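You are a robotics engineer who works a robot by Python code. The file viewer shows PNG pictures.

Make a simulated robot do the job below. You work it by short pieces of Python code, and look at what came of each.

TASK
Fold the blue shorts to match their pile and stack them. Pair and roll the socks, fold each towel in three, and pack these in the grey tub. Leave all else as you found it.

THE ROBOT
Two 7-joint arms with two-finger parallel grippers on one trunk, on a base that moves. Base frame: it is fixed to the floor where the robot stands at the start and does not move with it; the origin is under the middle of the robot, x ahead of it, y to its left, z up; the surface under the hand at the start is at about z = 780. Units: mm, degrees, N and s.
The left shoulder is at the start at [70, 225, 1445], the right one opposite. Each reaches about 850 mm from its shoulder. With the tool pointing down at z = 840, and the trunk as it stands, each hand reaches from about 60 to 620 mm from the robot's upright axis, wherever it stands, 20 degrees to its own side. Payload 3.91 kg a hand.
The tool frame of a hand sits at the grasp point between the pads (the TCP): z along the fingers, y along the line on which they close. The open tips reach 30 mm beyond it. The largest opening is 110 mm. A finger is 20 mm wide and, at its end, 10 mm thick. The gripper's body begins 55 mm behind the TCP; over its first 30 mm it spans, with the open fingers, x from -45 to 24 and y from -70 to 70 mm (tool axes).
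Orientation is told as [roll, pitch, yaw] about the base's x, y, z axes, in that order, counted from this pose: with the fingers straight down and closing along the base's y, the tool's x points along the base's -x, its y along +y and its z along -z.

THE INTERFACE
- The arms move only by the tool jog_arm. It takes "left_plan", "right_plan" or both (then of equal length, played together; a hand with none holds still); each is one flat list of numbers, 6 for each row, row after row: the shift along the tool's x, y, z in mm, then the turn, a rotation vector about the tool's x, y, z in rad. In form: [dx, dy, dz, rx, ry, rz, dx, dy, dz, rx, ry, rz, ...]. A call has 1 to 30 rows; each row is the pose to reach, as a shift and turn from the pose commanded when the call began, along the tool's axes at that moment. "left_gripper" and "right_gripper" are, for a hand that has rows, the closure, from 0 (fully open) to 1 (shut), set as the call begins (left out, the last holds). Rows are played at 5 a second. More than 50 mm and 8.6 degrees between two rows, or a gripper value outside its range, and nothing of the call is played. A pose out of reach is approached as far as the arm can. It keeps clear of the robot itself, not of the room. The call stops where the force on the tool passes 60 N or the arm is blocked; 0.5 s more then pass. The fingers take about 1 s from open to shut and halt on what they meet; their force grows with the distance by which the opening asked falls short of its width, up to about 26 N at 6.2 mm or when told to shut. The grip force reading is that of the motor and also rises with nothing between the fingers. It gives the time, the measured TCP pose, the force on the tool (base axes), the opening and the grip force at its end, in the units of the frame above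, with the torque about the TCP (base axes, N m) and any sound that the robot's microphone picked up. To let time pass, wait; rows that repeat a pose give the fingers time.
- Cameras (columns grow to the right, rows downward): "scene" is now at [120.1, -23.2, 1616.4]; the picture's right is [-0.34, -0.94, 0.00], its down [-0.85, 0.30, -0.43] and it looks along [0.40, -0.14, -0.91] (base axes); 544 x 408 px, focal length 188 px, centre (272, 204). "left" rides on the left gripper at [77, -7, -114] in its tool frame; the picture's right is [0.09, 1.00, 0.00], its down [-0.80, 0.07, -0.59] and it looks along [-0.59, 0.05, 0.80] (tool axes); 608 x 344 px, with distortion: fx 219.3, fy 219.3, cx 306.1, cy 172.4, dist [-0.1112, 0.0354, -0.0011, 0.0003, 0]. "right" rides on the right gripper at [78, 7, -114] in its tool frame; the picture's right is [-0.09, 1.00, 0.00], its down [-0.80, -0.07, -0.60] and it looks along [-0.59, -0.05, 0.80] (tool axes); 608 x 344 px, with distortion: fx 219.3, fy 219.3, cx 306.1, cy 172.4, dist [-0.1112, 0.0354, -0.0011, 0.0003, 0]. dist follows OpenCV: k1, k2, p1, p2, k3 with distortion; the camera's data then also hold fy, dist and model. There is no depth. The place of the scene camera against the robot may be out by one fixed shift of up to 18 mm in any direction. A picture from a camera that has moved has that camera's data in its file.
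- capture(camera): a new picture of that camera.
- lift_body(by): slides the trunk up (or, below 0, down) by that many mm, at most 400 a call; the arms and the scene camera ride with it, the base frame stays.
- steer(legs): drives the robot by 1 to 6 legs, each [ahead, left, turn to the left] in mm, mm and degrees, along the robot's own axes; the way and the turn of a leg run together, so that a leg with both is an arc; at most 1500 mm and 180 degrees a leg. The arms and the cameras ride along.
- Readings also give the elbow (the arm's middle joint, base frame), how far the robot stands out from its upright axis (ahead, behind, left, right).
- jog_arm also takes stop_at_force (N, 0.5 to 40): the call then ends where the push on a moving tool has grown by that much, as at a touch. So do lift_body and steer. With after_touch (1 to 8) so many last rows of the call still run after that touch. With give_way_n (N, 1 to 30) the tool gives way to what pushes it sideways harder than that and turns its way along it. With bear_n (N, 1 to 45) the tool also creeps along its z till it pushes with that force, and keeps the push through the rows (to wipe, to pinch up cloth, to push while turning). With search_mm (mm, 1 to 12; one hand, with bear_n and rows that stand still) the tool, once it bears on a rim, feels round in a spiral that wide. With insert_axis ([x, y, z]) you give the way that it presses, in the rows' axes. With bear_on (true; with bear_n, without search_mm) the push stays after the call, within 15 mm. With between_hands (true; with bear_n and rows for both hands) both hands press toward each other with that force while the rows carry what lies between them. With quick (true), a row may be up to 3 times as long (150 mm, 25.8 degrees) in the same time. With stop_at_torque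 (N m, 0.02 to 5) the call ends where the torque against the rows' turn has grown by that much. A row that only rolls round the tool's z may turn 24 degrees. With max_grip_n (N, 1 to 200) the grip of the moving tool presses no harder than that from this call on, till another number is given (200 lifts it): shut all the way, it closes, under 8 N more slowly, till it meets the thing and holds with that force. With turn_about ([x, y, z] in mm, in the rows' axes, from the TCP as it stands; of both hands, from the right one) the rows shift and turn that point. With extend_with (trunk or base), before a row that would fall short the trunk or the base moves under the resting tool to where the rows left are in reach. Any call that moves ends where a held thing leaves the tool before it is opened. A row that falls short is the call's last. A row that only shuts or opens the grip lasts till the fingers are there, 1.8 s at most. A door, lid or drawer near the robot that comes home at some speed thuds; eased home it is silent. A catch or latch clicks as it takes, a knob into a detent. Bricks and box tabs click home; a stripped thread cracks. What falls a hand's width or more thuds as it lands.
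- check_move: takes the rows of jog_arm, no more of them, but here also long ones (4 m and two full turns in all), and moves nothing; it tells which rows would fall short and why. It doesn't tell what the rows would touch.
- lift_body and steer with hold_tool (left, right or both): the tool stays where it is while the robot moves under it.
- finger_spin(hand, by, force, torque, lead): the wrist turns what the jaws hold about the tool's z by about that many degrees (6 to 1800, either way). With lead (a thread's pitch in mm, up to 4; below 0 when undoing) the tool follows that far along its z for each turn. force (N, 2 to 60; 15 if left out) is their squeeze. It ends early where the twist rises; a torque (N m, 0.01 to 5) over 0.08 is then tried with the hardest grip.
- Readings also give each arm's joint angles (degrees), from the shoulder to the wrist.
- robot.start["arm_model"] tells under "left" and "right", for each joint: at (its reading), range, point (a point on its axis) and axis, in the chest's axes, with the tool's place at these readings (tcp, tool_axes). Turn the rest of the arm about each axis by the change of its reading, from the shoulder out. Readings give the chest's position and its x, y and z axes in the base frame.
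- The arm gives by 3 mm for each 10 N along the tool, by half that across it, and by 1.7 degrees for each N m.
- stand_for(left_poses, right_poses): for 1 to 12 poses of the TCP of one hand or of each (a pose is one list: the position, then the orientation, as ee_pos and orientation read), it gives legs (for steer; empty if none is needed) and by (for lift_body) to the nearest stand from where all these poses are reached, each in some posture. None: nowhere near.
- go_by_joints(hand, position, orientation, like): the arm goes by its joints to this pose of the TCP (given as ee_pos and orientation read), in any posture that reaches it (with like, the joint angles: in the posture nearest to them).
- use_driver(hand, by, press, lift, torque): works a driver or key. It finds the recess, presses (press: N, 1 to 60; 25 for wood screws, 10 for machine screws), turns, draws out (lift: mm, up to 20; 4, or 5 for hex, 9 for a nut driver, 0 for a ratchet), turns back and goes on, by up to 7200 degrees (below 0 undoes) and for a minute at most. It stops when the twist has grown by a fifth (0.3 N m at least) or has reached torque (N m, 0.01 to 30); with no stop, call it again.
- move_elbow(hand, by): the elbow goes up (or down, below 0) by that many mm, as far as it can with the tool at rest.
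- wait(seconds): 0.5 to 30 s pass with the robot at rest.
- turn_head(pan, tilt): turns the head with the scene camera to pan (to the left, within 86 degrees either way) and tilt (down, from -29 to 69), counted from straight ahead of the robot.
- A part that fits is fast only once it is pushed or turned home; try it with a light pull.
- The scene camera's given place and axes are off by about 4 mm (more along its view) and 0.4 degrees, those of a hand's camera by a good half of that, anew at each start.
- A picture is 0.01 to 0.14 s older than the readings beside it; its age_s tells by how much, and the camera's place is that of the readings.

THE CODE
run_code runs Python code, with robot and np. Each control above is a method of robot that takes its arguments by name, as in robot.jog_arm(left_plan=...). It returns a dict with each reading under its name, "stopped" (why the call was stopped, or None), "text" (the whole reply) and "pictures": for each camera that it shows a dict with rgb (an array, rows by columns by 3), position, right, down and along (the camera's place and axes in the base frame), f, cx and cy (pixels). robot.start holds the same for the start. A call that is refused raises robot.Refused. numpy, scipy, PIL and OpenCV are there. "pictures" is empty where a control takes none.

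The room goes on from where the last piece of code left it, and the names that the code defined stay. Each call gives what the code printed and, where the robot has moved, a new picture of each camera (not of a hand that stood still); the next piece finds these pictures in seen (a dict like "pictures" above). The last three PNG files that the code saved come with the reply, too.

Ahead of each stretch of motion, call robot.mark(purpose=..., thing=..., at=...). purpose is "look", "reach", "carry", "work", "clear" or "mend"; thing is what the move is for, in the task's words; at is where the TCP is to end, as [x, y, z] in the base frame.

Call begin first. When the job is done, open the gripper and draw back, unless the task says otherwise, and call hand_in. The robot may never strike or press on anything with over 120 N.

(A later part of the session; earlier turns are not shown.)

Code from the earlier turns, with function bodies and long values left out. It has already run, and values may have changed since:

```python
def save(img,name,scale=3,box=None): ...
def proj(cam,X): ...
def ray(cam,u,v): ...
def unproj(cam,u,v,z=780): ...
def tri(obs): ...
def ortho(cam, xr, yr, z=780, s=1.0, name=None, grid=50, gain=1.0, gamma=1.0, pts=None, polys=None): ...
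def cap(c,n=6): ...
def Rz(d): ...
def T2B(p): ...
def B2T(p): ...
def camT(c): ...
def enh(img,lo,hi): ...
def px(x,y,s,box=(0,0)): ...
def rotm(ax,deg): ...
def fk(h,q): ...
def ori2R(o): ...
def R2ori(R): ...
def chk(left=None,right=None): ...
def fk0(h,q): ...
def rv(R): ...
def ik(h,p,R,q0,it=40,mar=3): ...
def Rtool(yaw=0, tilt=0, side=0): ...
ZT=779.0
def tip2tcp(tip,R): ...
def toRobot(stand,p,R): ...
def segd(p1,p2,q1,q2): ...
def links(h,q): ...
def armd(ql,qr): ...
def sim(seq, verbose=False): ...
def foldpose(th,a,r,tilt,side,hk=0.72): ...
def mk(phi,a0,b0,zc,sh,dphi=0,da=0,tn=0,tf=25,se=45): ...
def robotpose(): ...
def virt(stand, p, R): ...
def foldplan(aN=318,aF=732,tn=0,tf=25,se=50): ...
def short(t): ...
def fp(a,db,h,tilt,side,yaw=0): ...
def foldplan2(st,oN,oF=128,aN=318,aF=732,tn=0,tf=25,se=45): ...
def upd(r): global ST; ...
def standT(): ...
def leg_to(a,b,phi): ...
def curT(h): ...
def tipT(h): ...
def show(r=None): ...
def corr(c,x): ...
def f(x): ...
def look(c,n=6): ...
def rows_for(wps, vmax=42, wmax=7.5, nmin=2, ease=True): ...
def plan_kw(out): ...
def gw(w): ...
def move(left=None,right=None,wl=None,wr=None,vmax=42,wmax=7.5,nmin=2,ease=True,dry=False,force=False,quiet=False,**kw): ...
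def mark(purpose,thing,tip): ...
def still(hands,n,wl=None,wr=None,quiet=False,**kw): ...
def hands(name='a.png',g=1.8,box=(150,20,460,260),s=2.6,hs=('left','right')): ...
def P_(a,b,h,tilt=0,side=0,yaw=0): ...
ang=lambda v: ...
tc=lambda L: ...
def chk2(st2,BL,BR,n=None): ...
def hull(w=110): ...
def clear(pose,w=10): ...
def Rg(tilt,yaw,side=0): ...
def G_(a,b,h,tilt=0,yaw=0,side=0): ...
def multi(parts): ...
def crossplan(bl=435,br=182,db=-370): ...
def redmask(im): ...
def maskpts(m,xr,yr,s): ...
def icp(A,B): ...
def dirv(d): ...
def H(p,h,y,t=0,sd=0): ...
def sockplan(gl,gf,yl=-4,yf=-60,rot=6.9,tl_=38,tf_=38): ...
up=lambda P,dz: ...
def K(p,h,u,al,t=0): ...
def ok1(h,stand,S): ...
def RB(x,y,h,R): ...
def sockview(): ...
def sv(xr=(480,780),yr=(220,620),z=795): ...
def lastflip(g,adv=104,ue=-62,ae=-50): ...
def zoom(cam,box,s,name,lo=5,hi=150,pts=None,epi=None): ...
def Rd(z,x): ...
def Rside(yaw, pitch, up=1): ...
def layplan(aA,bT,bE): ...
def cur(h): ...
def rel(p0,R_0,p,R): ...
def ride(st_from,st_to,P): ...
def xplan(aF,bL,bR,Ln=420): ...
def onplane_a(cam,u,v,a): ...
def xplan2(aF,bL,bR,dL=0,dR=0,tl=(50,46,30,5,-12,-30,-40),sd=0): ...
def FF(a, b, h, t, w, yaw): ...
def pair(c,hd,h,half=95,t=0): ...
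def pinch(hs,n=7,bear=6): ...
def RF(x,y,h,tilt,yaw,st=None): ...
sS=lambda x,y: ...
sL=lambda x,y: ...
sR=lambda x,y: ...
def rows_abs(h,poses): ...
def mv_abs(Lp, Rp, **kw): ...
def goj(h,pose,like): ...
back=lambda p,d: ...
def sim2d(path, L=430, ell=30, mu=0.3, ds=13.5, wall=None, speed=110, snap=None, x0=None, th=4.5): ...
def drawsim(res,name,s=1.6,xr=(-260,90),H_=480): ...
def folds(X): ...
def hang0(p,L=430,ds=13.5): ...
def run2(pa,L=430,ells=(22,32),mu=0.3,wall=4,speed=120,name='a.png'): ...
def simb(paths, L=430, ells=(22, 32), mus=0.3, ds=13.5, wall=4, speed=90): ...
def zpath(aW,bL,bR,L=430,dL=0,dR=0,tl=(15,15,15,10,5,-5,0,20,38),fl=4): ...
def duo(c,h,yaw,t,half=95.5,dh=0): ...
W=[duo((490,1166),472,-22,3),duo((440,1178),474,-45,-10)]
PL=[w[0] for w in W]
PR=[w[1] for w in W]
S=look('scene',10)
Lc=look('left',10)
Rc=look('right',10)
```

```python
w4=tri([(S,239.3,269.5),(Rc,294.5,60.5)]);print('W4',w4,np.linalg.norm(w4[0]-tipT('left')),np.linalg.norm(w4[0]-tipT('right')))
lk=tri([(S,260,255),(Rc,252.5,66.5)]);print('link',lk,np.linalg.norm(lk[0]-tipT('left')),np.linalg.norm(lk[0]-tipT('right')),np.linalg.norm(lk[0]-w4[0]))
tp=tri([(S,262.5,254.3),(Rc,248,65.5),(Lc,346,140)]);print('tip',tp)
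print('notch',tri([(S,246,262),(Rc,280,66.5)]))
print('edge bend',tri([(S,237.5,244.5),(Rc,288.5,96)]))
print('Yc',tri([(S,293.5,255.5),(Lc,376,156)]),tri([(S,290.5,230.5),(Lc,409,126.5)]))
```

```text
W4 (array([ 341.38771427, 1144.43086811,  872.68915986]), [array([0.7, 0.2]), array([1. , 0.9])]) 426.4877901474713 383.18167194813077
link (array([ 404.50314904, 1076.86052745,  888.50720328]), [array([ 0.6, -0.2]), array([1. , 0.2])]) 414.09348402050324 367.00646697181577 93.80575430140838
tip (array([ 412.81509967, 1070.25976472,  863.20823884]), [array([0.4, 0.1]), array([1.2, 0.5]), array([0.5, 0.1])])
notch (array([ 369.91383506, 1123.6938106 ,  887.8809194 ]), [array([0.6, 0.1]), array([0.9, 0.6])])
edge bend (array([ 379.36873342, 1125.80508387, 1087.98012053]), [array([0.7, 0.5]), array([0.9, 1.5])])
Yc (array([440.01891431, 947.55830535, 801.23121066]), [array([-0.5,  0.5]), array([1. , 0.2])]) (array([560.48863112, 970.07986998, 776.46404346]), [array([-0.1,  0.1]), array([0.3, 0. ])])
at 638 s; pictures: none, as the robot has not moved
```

```python
W=[duo((435,1170),480,-22,-5),duo((440,1160),490,0,0)]
PL=[w[0] for w in W];PR=[w[1] for w in W]
if move(left=PL,right=PR,dry=True):
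    mark('work','white towel',PL[-1][0])
    move(left=PL,right=PR,vmax=30)
    S=look('scene',2);Lc=look('left',2);Rc=look('right',2)
    zoom(S,(130,100,380,300),4,'a.png',10,170)
    a=zoom(Lc,(180,0,430,200),3,None,10,130);b=zoom(Rc,(180,0,430,200),3,None,10,150)
    save(np.hstack([a,b]),'b.png',1)
```

```text
rows 8 every row is in reach
t 640.5 stand [ 125.2  987.5    9.2 1439.5]
 left tip [ 441.8 1255.5 1269.1] ori [ -0.1   0.  -90.3] F [-0.1 -3.4 -0.7] w 4.4 gf 25.9 q [ 147   53 -126  133  -78   31   64]
 right tip [ 439.2 1065.3 1268.1] ori [ 0.6 -0.1 89.8] F [ 0.2  2.6 -1.7] w 3.3 gf 26.1 q [129  11 -99 118 -70  33 118]
 left joints allow a turn about the tool's z of: [240.0, -110.0] | right joints allow a turn about the tool's z of: [50.0, -310.0]
at 641 s; pictures: scene, right, left, a.png, b.png
```

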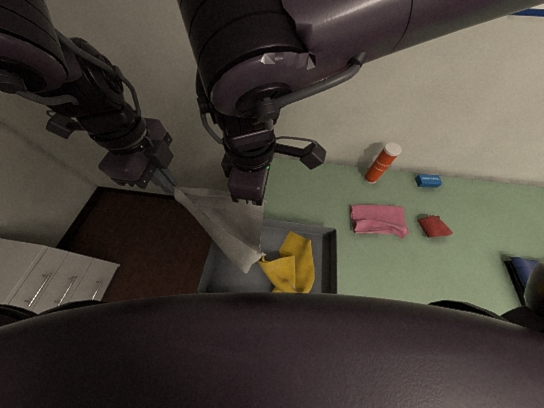

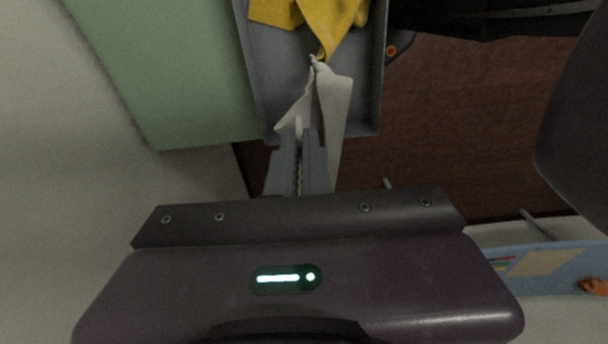

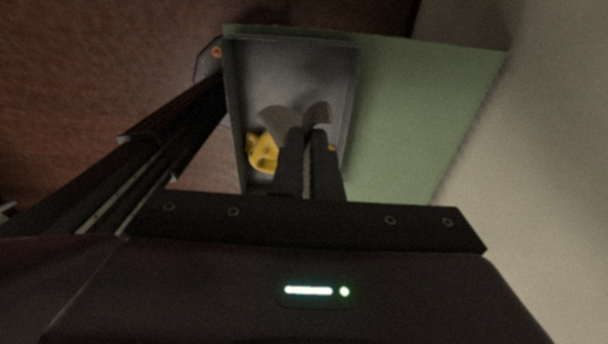

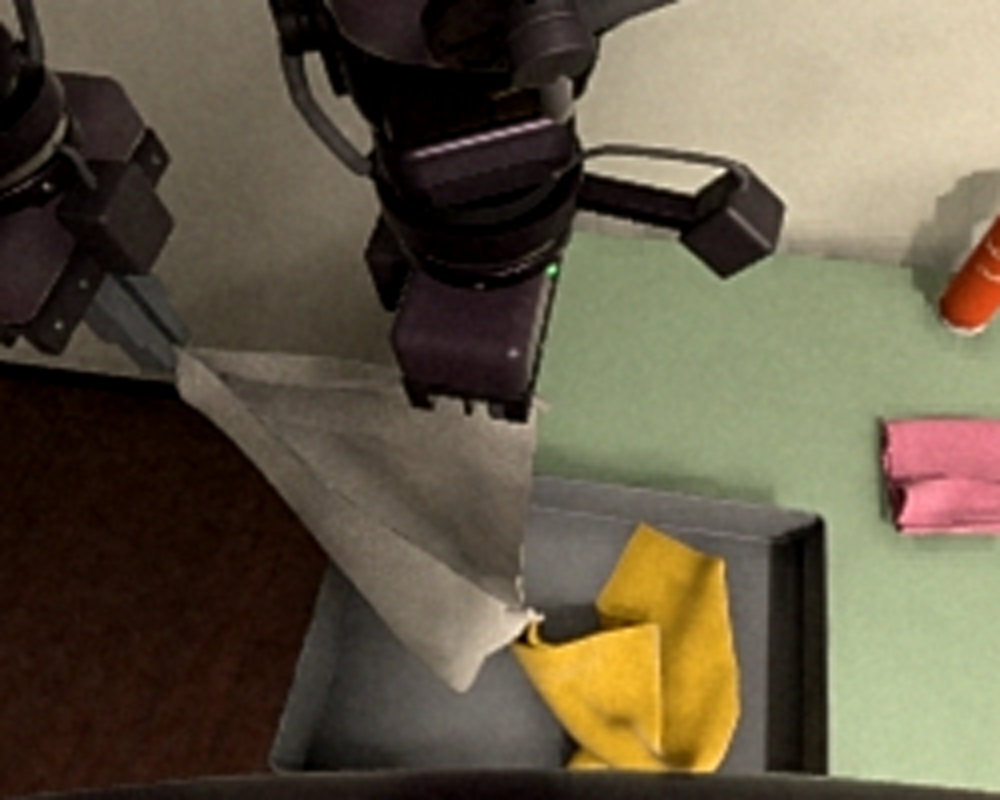

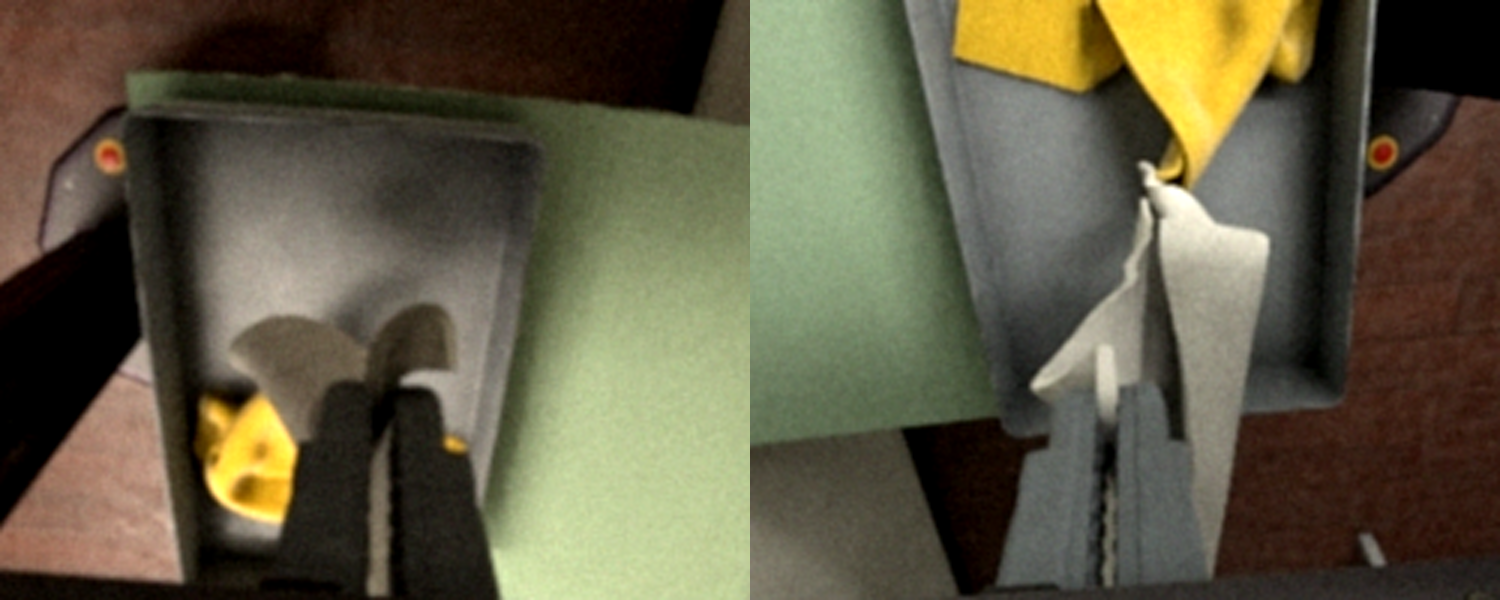

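```python
S=look('scene',14);Lc=look('left',14);Rc=look('right',14)
zoom(Rc,(265,35,375,150),9,'a.png',30,170)
zoom(S,(165,175,285,285),9,'b.png',30,130)
zoom(Lc,(240,85,350,185),9,'c.png',20,110)
```

```text
at 641 s; pictures: a.png, b.png, c.png
```

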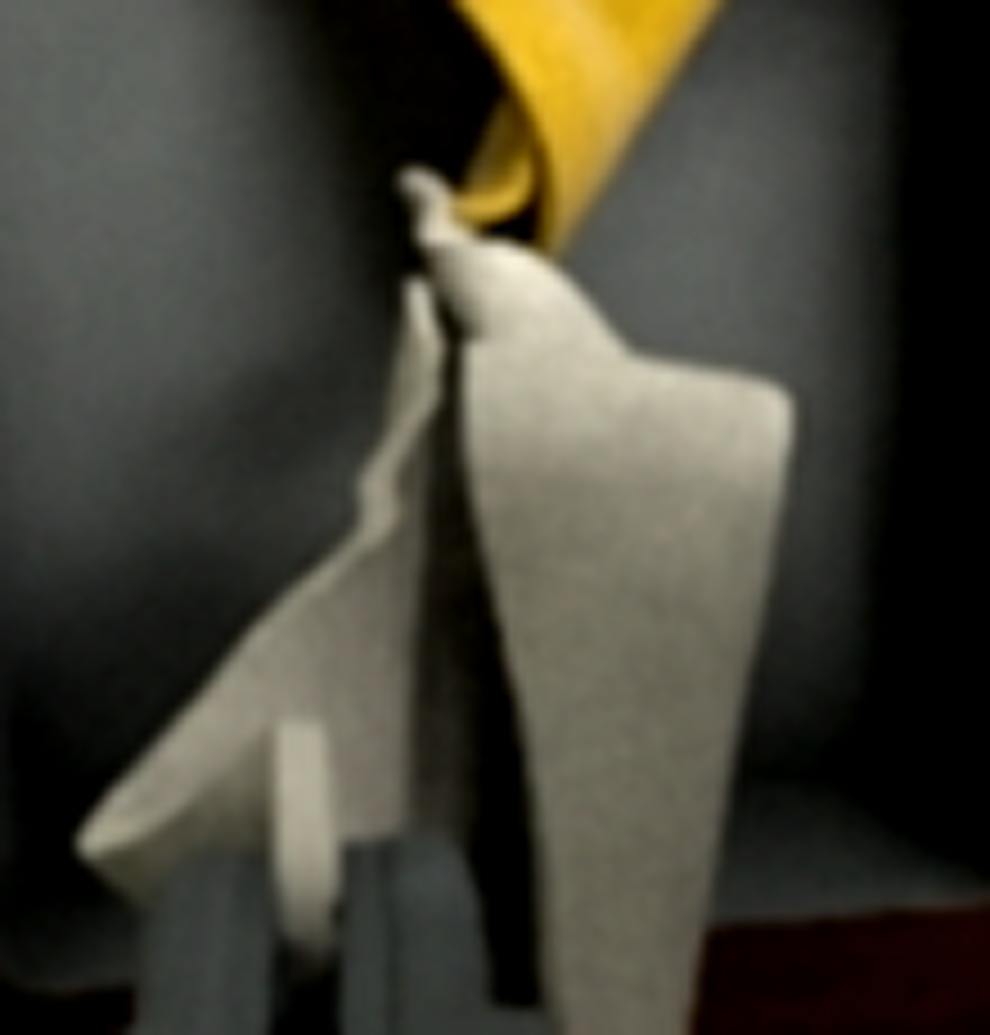

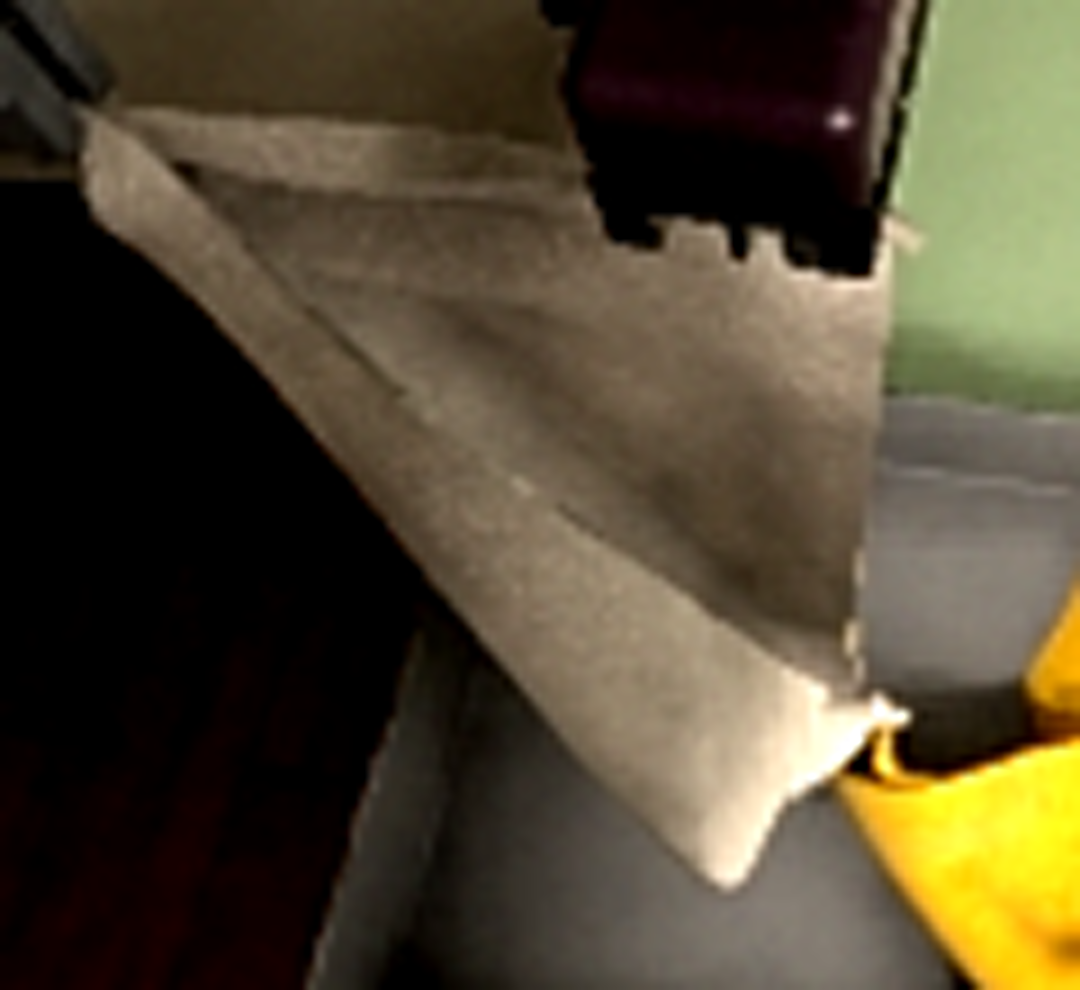

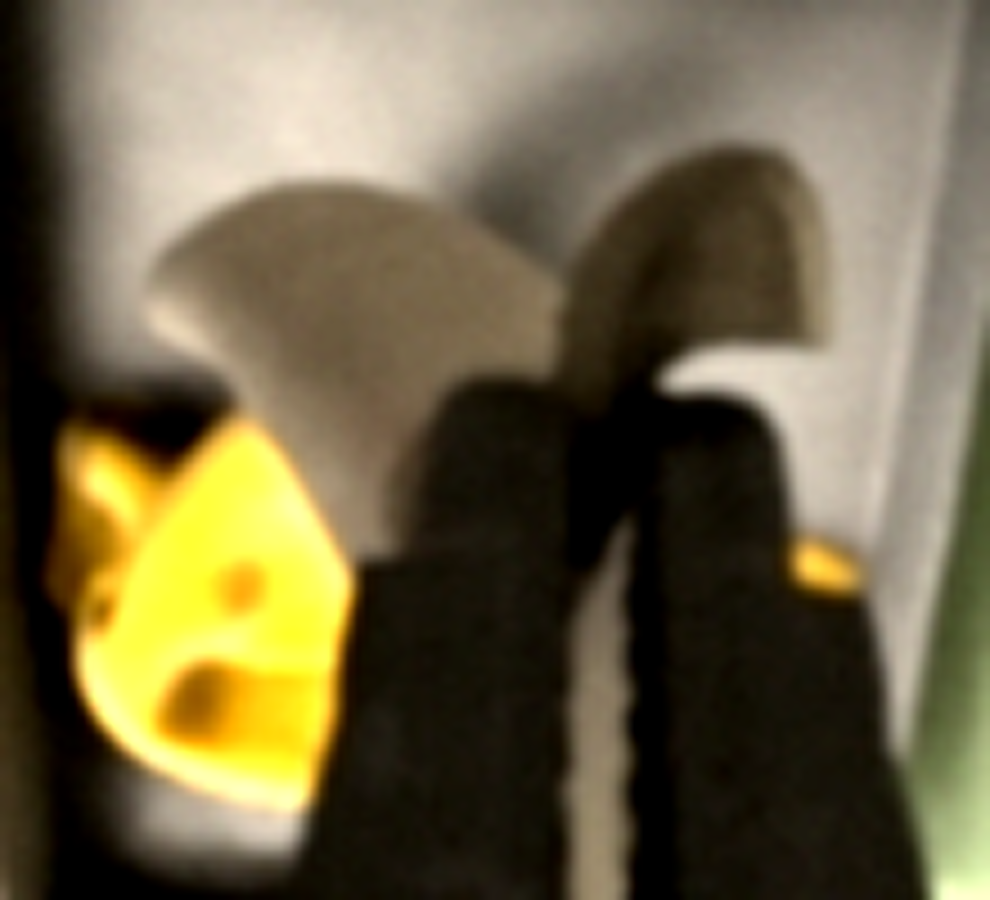

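```python
def zpath2(aH,bL,bR,L=430,dL=0,dR=0,sg=1,tl=(5,5,5,5,10,12,5,0,-5),fl=4,sd=(0,0)):
    # sg=+1: first layer laid away from the robot, hem at aH
    k=L/430.
    P=[(0,L+10),(39,L-6),(74,L-40),(134*k,292*k),(89*k,258*k),(-6,165*k),(-14,130*k),(49*k,80*k),(122*k,22)]
    def mk(b,yaw,d,s):
        o=[G_(aH+sg*x,b,fl+h-d,t,yaw) for (x,h),t in zip(P[:-2],tl)]
        o.append(G_(aH+sg*(P[-2][0]-0.6*d),b,fl+P[-2][1]-0.6*d,tl[-2],yaw,s*0.6));o.append(G_(aH+sg*(P[-1][0]-d),b,fl+P[-1][1],tl[-1],yaw,s))
        return o
    return mk(bL,-90,dL,sd[0]),mk(bR,90,dR,sd[1])
for st in ((40,1090,5,1439),(60,1070,9,1439),(20,1100,0,1439)):
    ZL,ZR=zpath2(402,1248,1057,L=455)
    l0=ride(standT(),st,G_(440,1255,540,0,-90));r0=ride(standT(),st,G_(440,1064,540,0,90))
    print(st,np.round(l0[0]),chk2(st,[l0]+ZL,[r0]+ZR))
print(move(left=[G_(440,1255,545,0,-90)],right=[G_(440,1064,545,0,90)],dry=True))
```

```text
(40, 1090, 5, 1439) [ 374. 1334. 1319.] every row is in reach
(60, 1070, 9, 1439) [ 376. 1336. 1319.] every row is in reach
(20, 1100, 0, 1439) [ 374. 1314. 1319.] ['right hand would fall short: row 10 (row 10: the arm is stretched; short by 7.0 mm and 0.0 degrees']
rows 3 every row is in reach
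True
at 641 s; pictures: scene
```

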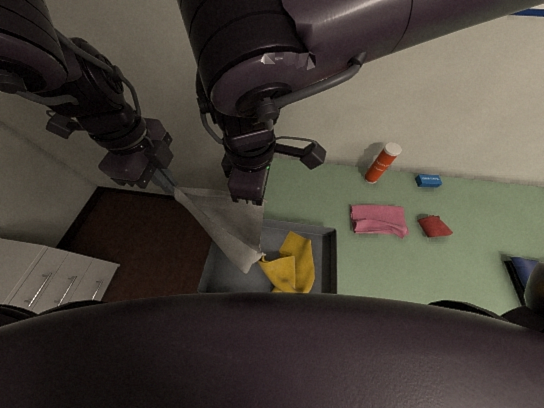

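```python
mark('carry','white towel',[375,1345,ZT+540])
move(left=[G_(432,1258,540,0,-90)],right=[G_(432,1067,540,0,90)],vmax=25,quiet=True)
r=upd(robot.steer(legs=[leg_to(45,1105,6)]));show(r)
S=look('scene',2);Lc=look('left',2);Rc=look('right',2)
zoom(S,(110,100,400,300),3.6,'a.png',10,170)
a=zoom(Lc,(180,0,430,200),3,None,10,130);b=zoom(Rc,(180,0,430,200),3,None,10,150)
save(np.hstack([a,b]),'b.png',1)
```

```text
t 647.2 stand [  83.5 1048.6    7.5 1438.1] STOPPED: stopped in leg 1: the robot was blocked (the scanner: something stands in the base's way); the commanded pose is now the measured one
 left tip [ 395.5 1309.5 1318.4] ori [  0.    0.  -91.9] F [ 1.3 -4.2 -1.2] w 4.4 gf 25.8 q [ 155   53 -123  132  -83   40   61]
 right tip [ 390.8 1119.5 1319. ] ori [ 0.   0.1 88.2] F [ 0.9  3.7 -1.2] w 3.3 gf 26.1 q [138  12 -98 116 -69  42 118]
 stops so far: 1 | stopped in leg 1: the robot was blocked (the scanner: something stands in the base's way); the commanded pose is now the measured one
at 647 s; pictures: scene, right, left, a.png, b.png
```

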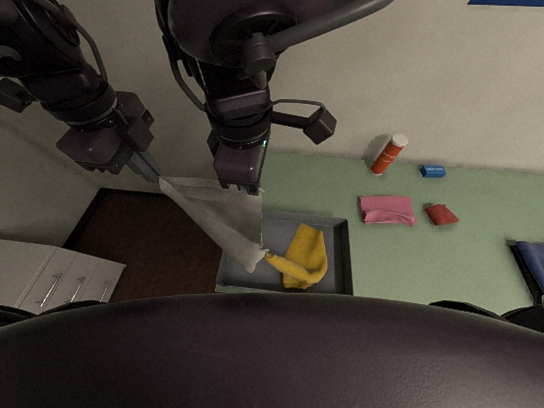

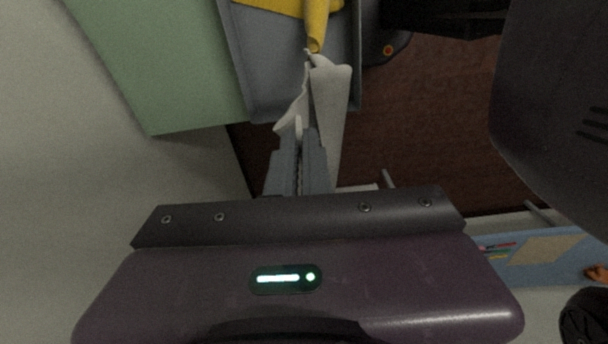

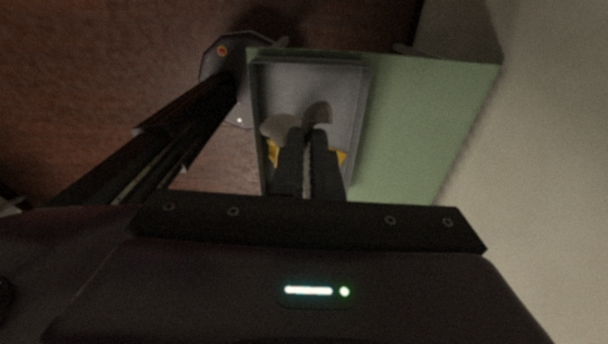

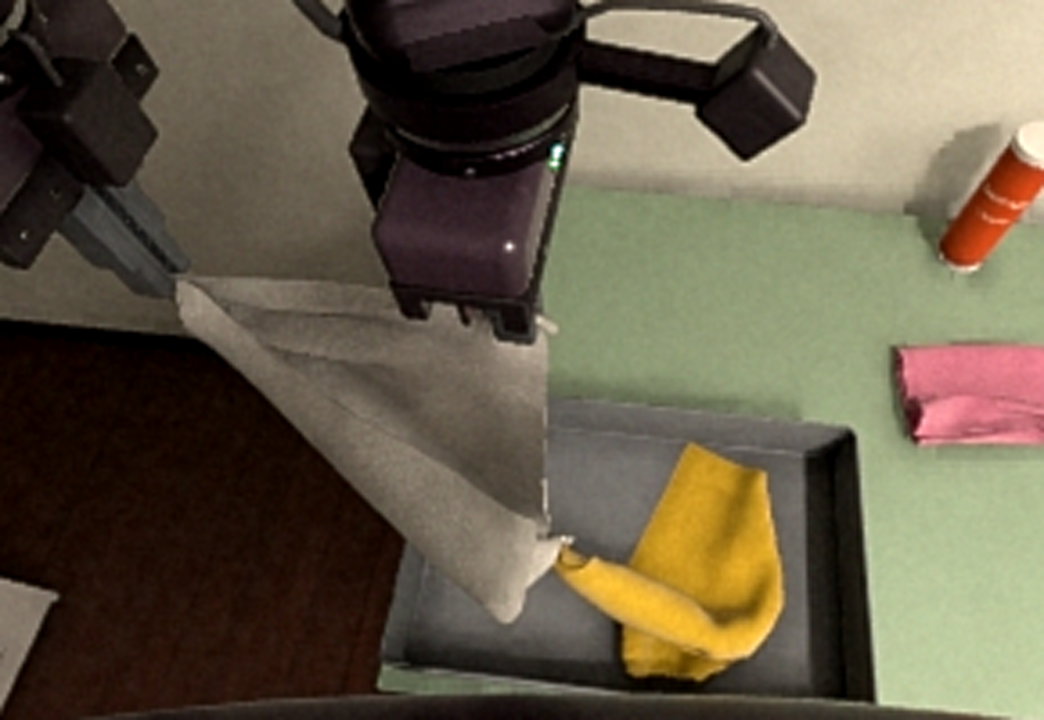

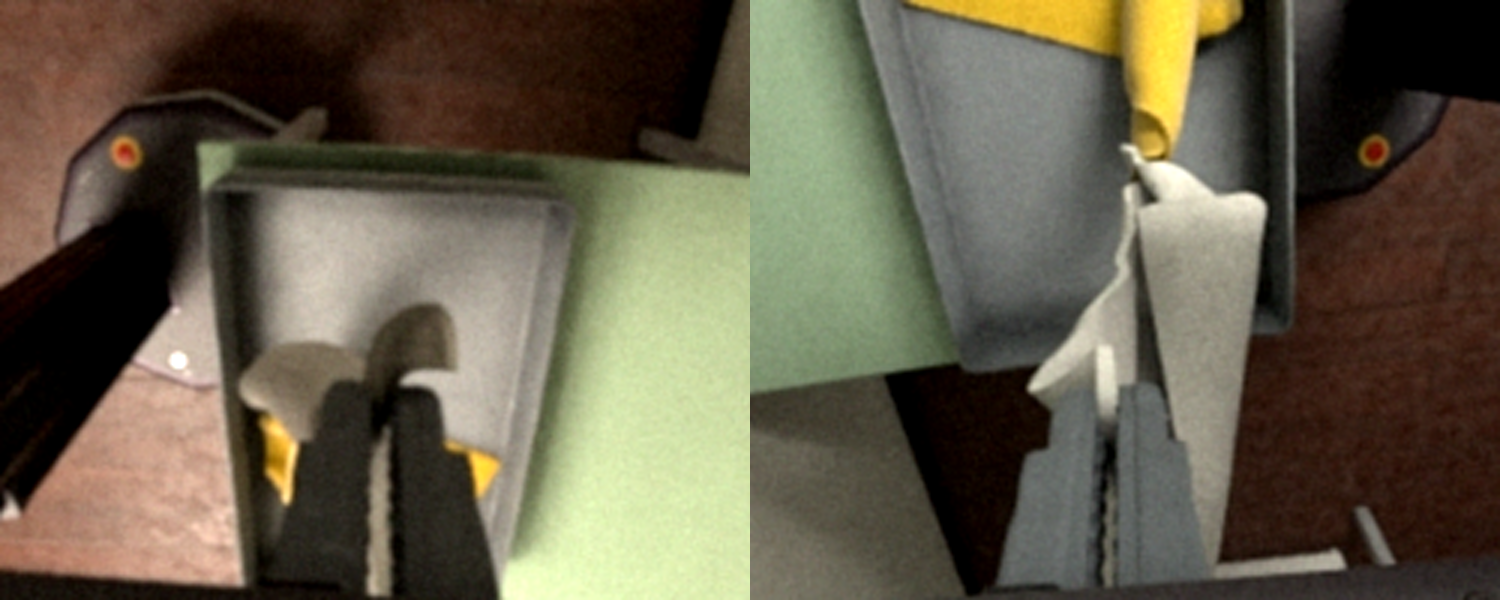

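```python
S=look('scene',20);Lc=look('left',10);Rc=look('right',20)
zoom(Rc,(280,25,365,105),12,'a.png',30,170)
zoom(S,(225,220,295,285),15,'b.png',30,150)
zoom(Lc,(240,95,320,185),10,'c.png',20,110)
```

```text
at 647 s; pictures: a.png, b.png, c.png
```

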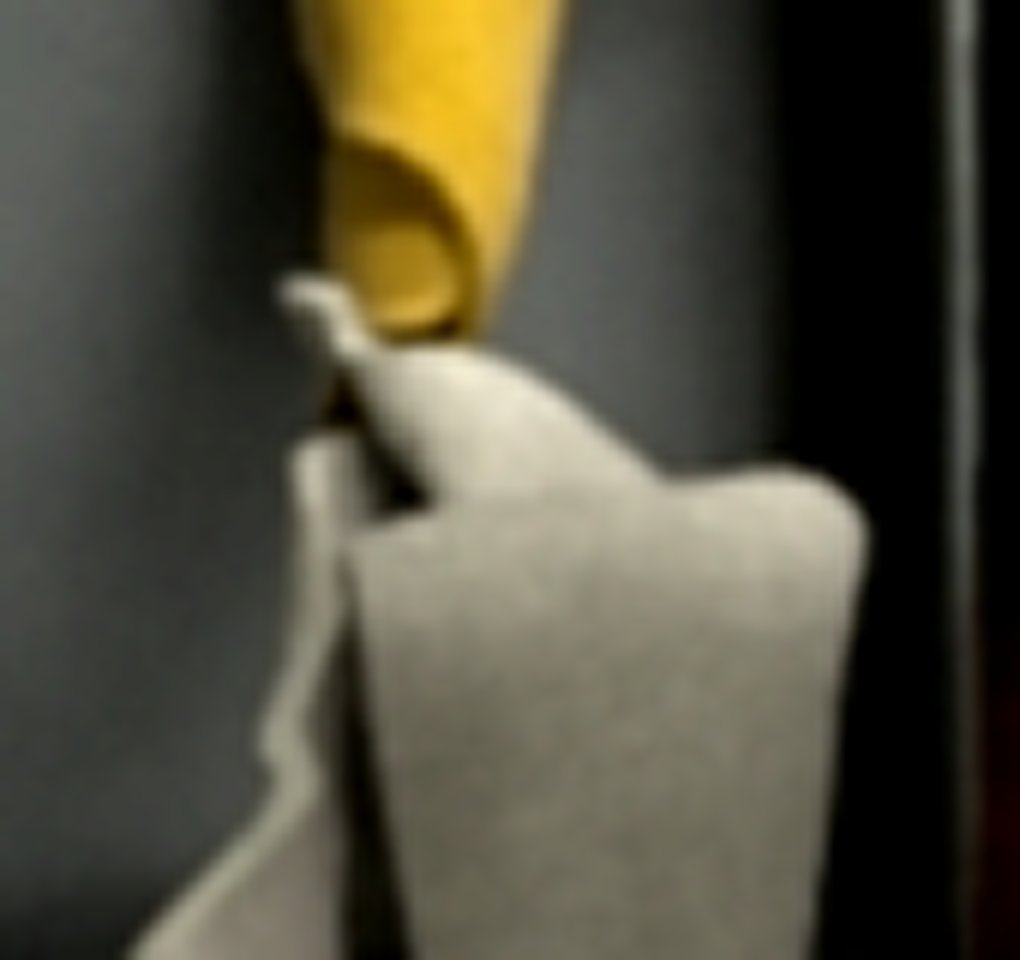

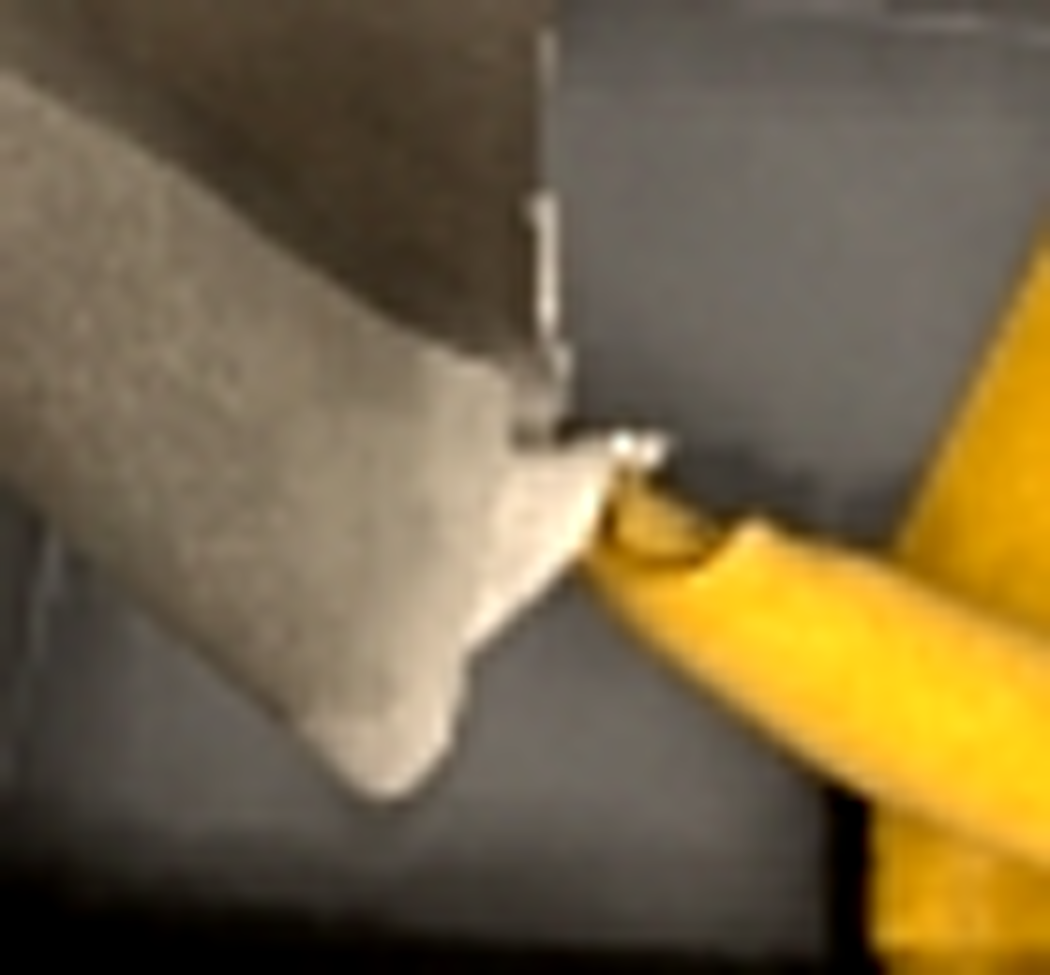

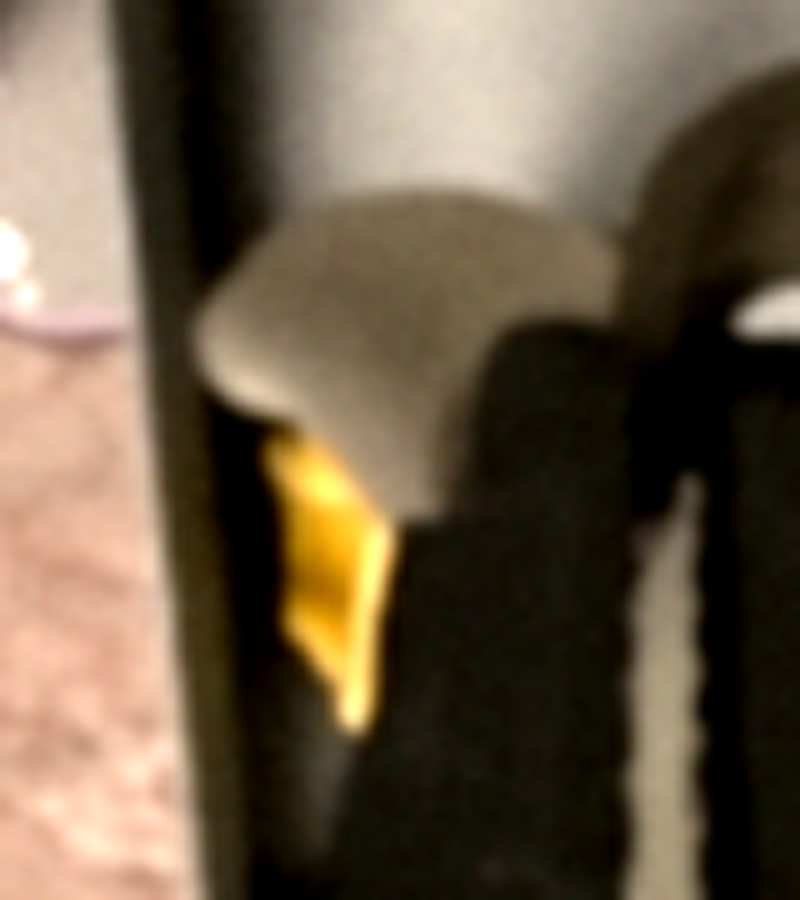

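```python
PL=[G_(375,1290,490,0,-90),G_(380,1248,455,0,-90)];PR=[G_(375,1099,490,0,90),G_(380,1057,455,0,90)]
if move(left=PL,right=PR,dry=True):
    mark('work','white towel',PL[-1][0])
    move(left=PL,right=PR,vmax=25)
    S=look('scene',4);Lc=look('left',4);Rc=look('right',4)
    zoom(S,(150,150,370,300),5,'a.png',10,170)
    a=zoom(Lc,(210,20,400,190),4,None,10,130);b=zoom(Rc,(210,0,400,170),4,None,10,150)
    save(np.hstack([a,b]),'b.png',1)
```

```text
rows 4 every row is in reach
t 648.9 stand [  83.5 1048.6    7.5 1438. ]
 left tip [ 379.6 1246.4 1234.3] ori [  0.   -0.4 -90.3] F [-0.  -3.2 -1.6] w 4.4 gf 26.0 q [ 141   45 -121  140  -68   28   83]
 right tip [ 379.4 1056.4 1233.7] ori [ 0.1  0.1 89.6] F [ 2.8  3.4 -0.9] w 3.3 gf 26.1 q [ 130   20 -104  132  -65   28  121]
 left joints allow a turn about the tool's z of: [260.0, -90.0] | right joints allow a turn about the tool's z of: [50.0, -300.0] | stops so far: 1
at 651 s; pictures: scene, right, left, a.png, b.png
```

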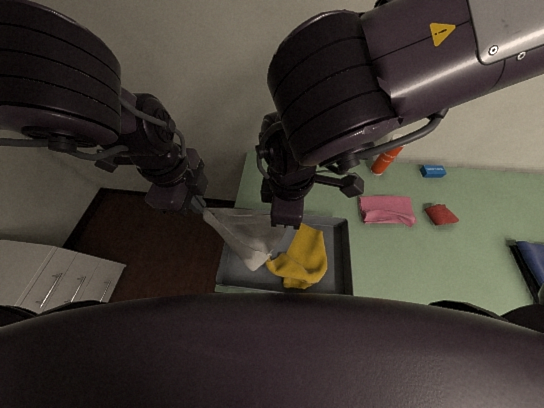

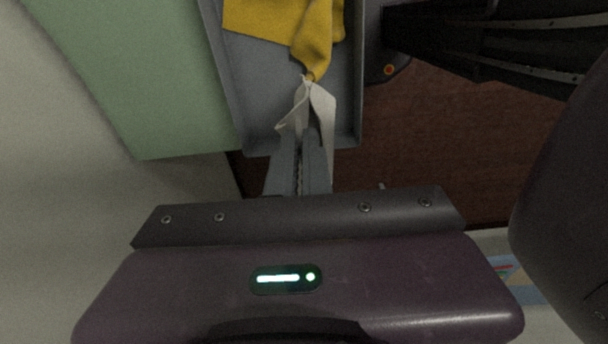

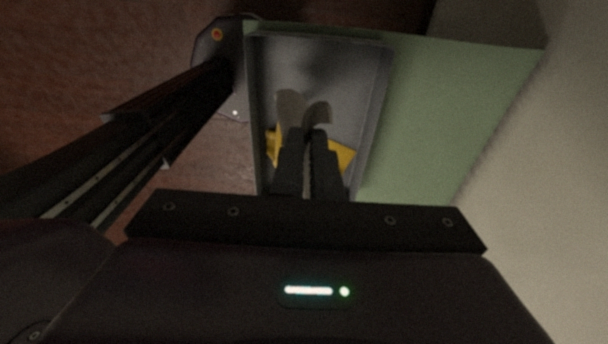

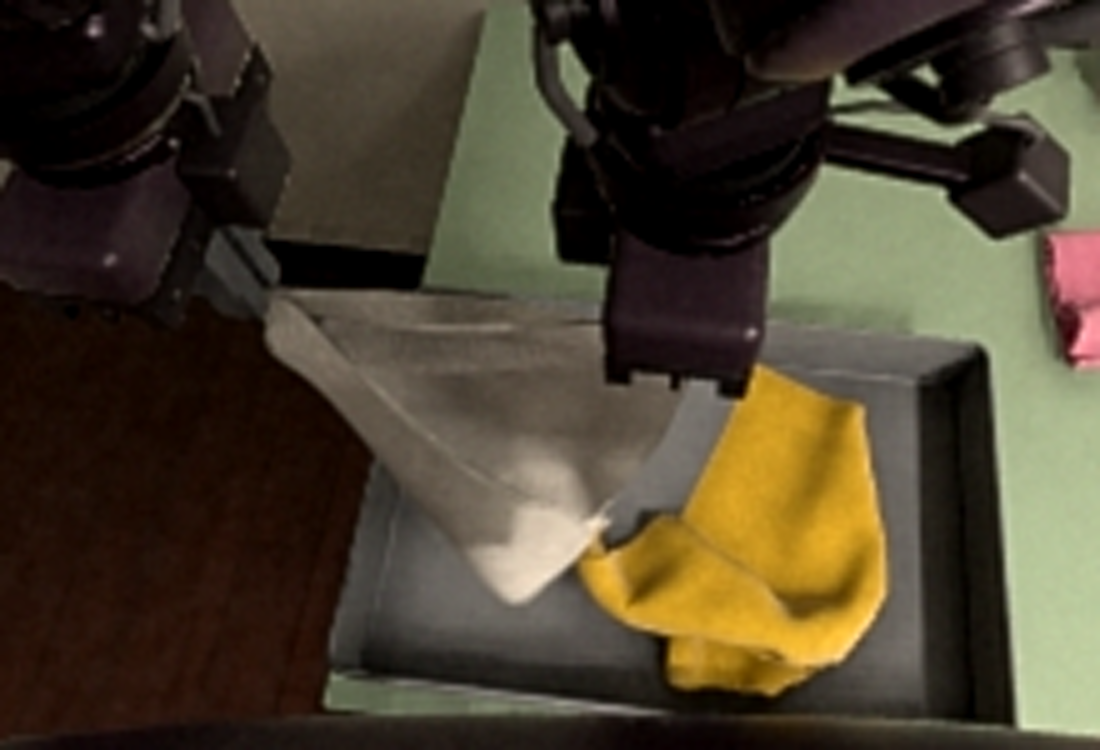

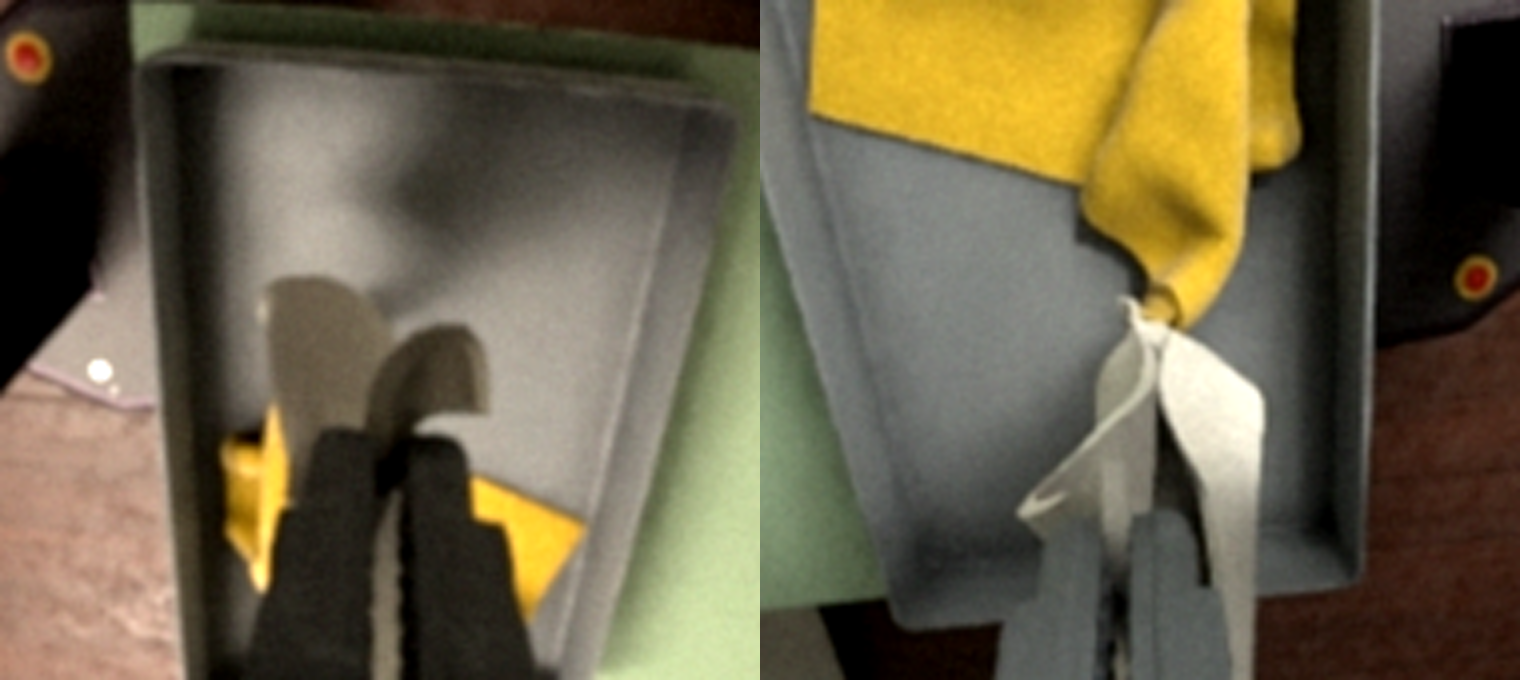

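```python
PL=[G_(420,1246,430,0,-90),G_(480,1240,370,0,-90),G_(600,1225,280,0,-90)];PR=[G_(420,1055,430,0,90),G_(480,1049,370,0,90),G_(600,1034,280,0,90)]
PL2=[G_(655,1222,110,-3,-90),G_(650,1222,12,-3,-90)];PR2=[G_(655,1031,110,-3,90),G_(650,1031,12,-3,90)]
st=standT();print(chk2((st[0],st[1],st[2],st[3]-125),PL2,PR2))
if move(left=PL,right=PR,dry=True):
    mark('mend','white towel',PL2[-1][0])
    move(left=PL,right=PR,vmax=25,quiet=True)
    r=upd(robot.lift_body(by=-125))
    if move(left=PL2,right=PR2,dry=True): move(left=PL2,right=PR2,vmax=25,stop_at_force=10)
    S=look('scene',6)
    ortho(S,(250,800),(760,1340),783,2,'a.png',50,1.6)
    hands('b.png',2.0)
```

```text
every row is in reach
rows 8 every row is in reach
rows 6 every row is in reach
t 663.6 stand [  83.5 1048.6    7.5 1312.7]
 left tip [ 653.6 1221.   793.1] ori [ -2.8   0.  -89.9] F [ 1.  -3.9  4.3] w 4.4 gf 25.4 q [  75   -4 -130   29  -58   26   38]
 right tip [ 650.5 1031.1  790.9] ori [ 3.  -0.2 90. ] F [2.7 2.6 0. ] w 3.3 gf 25.7 q [  78    2 -126   45  -56   18   58]
 left joints allow a turn about the tool's z of: [220.0, -150.0] | right joints allow a turn about the tool's z of: [260.0, -240.0] | stops so far: 1
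at 664 s; pictures: scene, right, left, a.png, b.png
```

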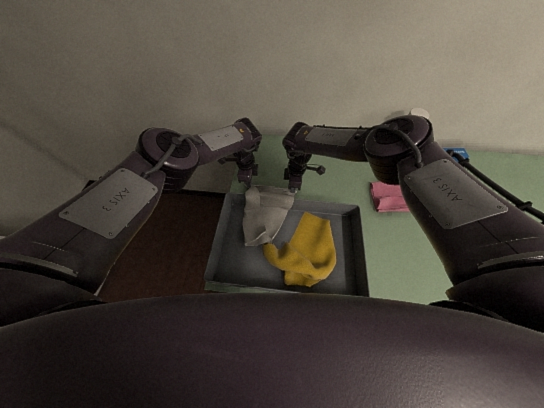

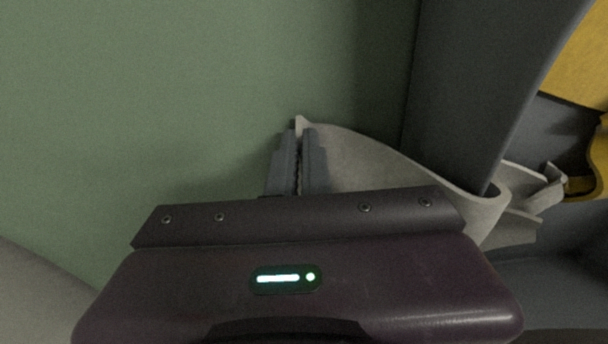

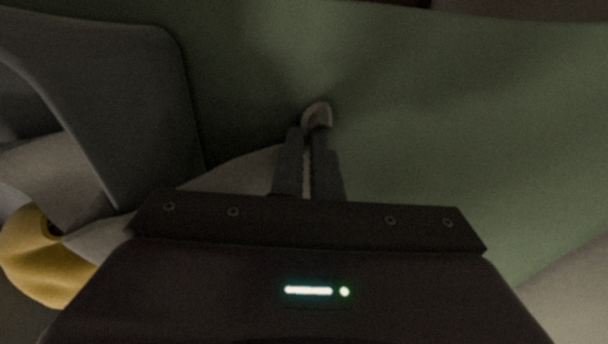

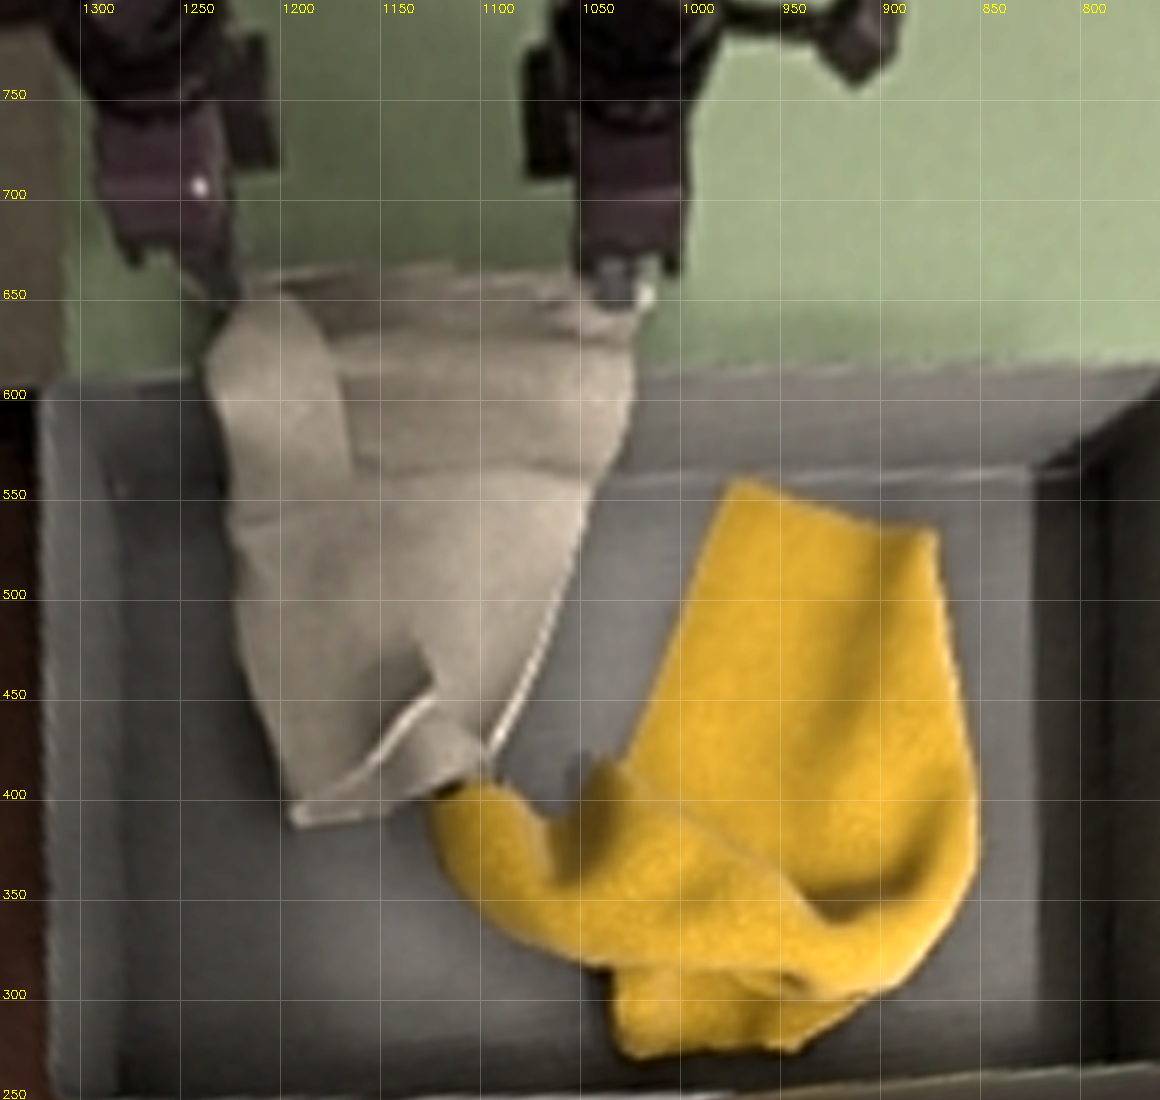

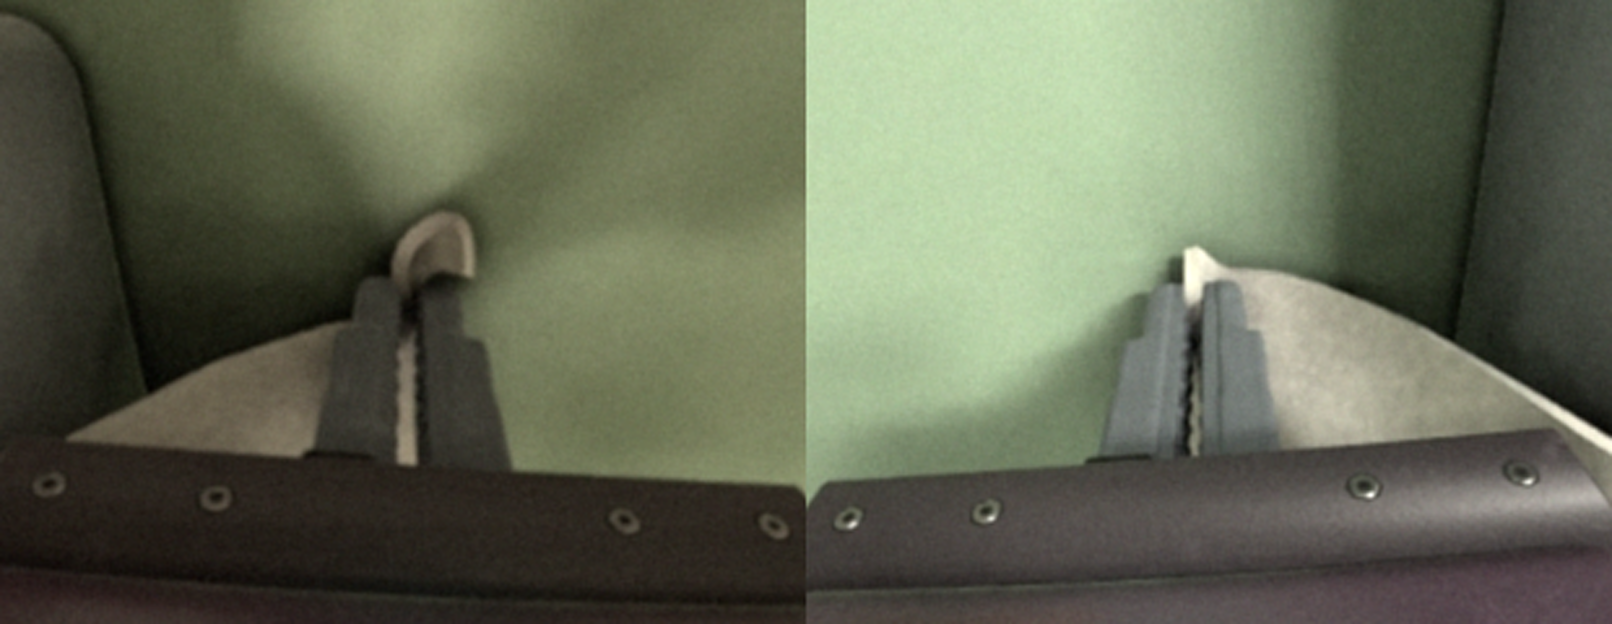

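```python
S=look('scene',20);Rc=look('right',20);Lc=look('left',12)
zoom(Rc,(470,120,608,270),7,'a.png',20,150)
zoom(S,(232,180,305,275),11,'b.png',30,150)
zoom(Lc,(0,110,140,300),5,'c.png',15,110)
```

```text
at 664 s; pictures: a.png, b.png, c.png
```

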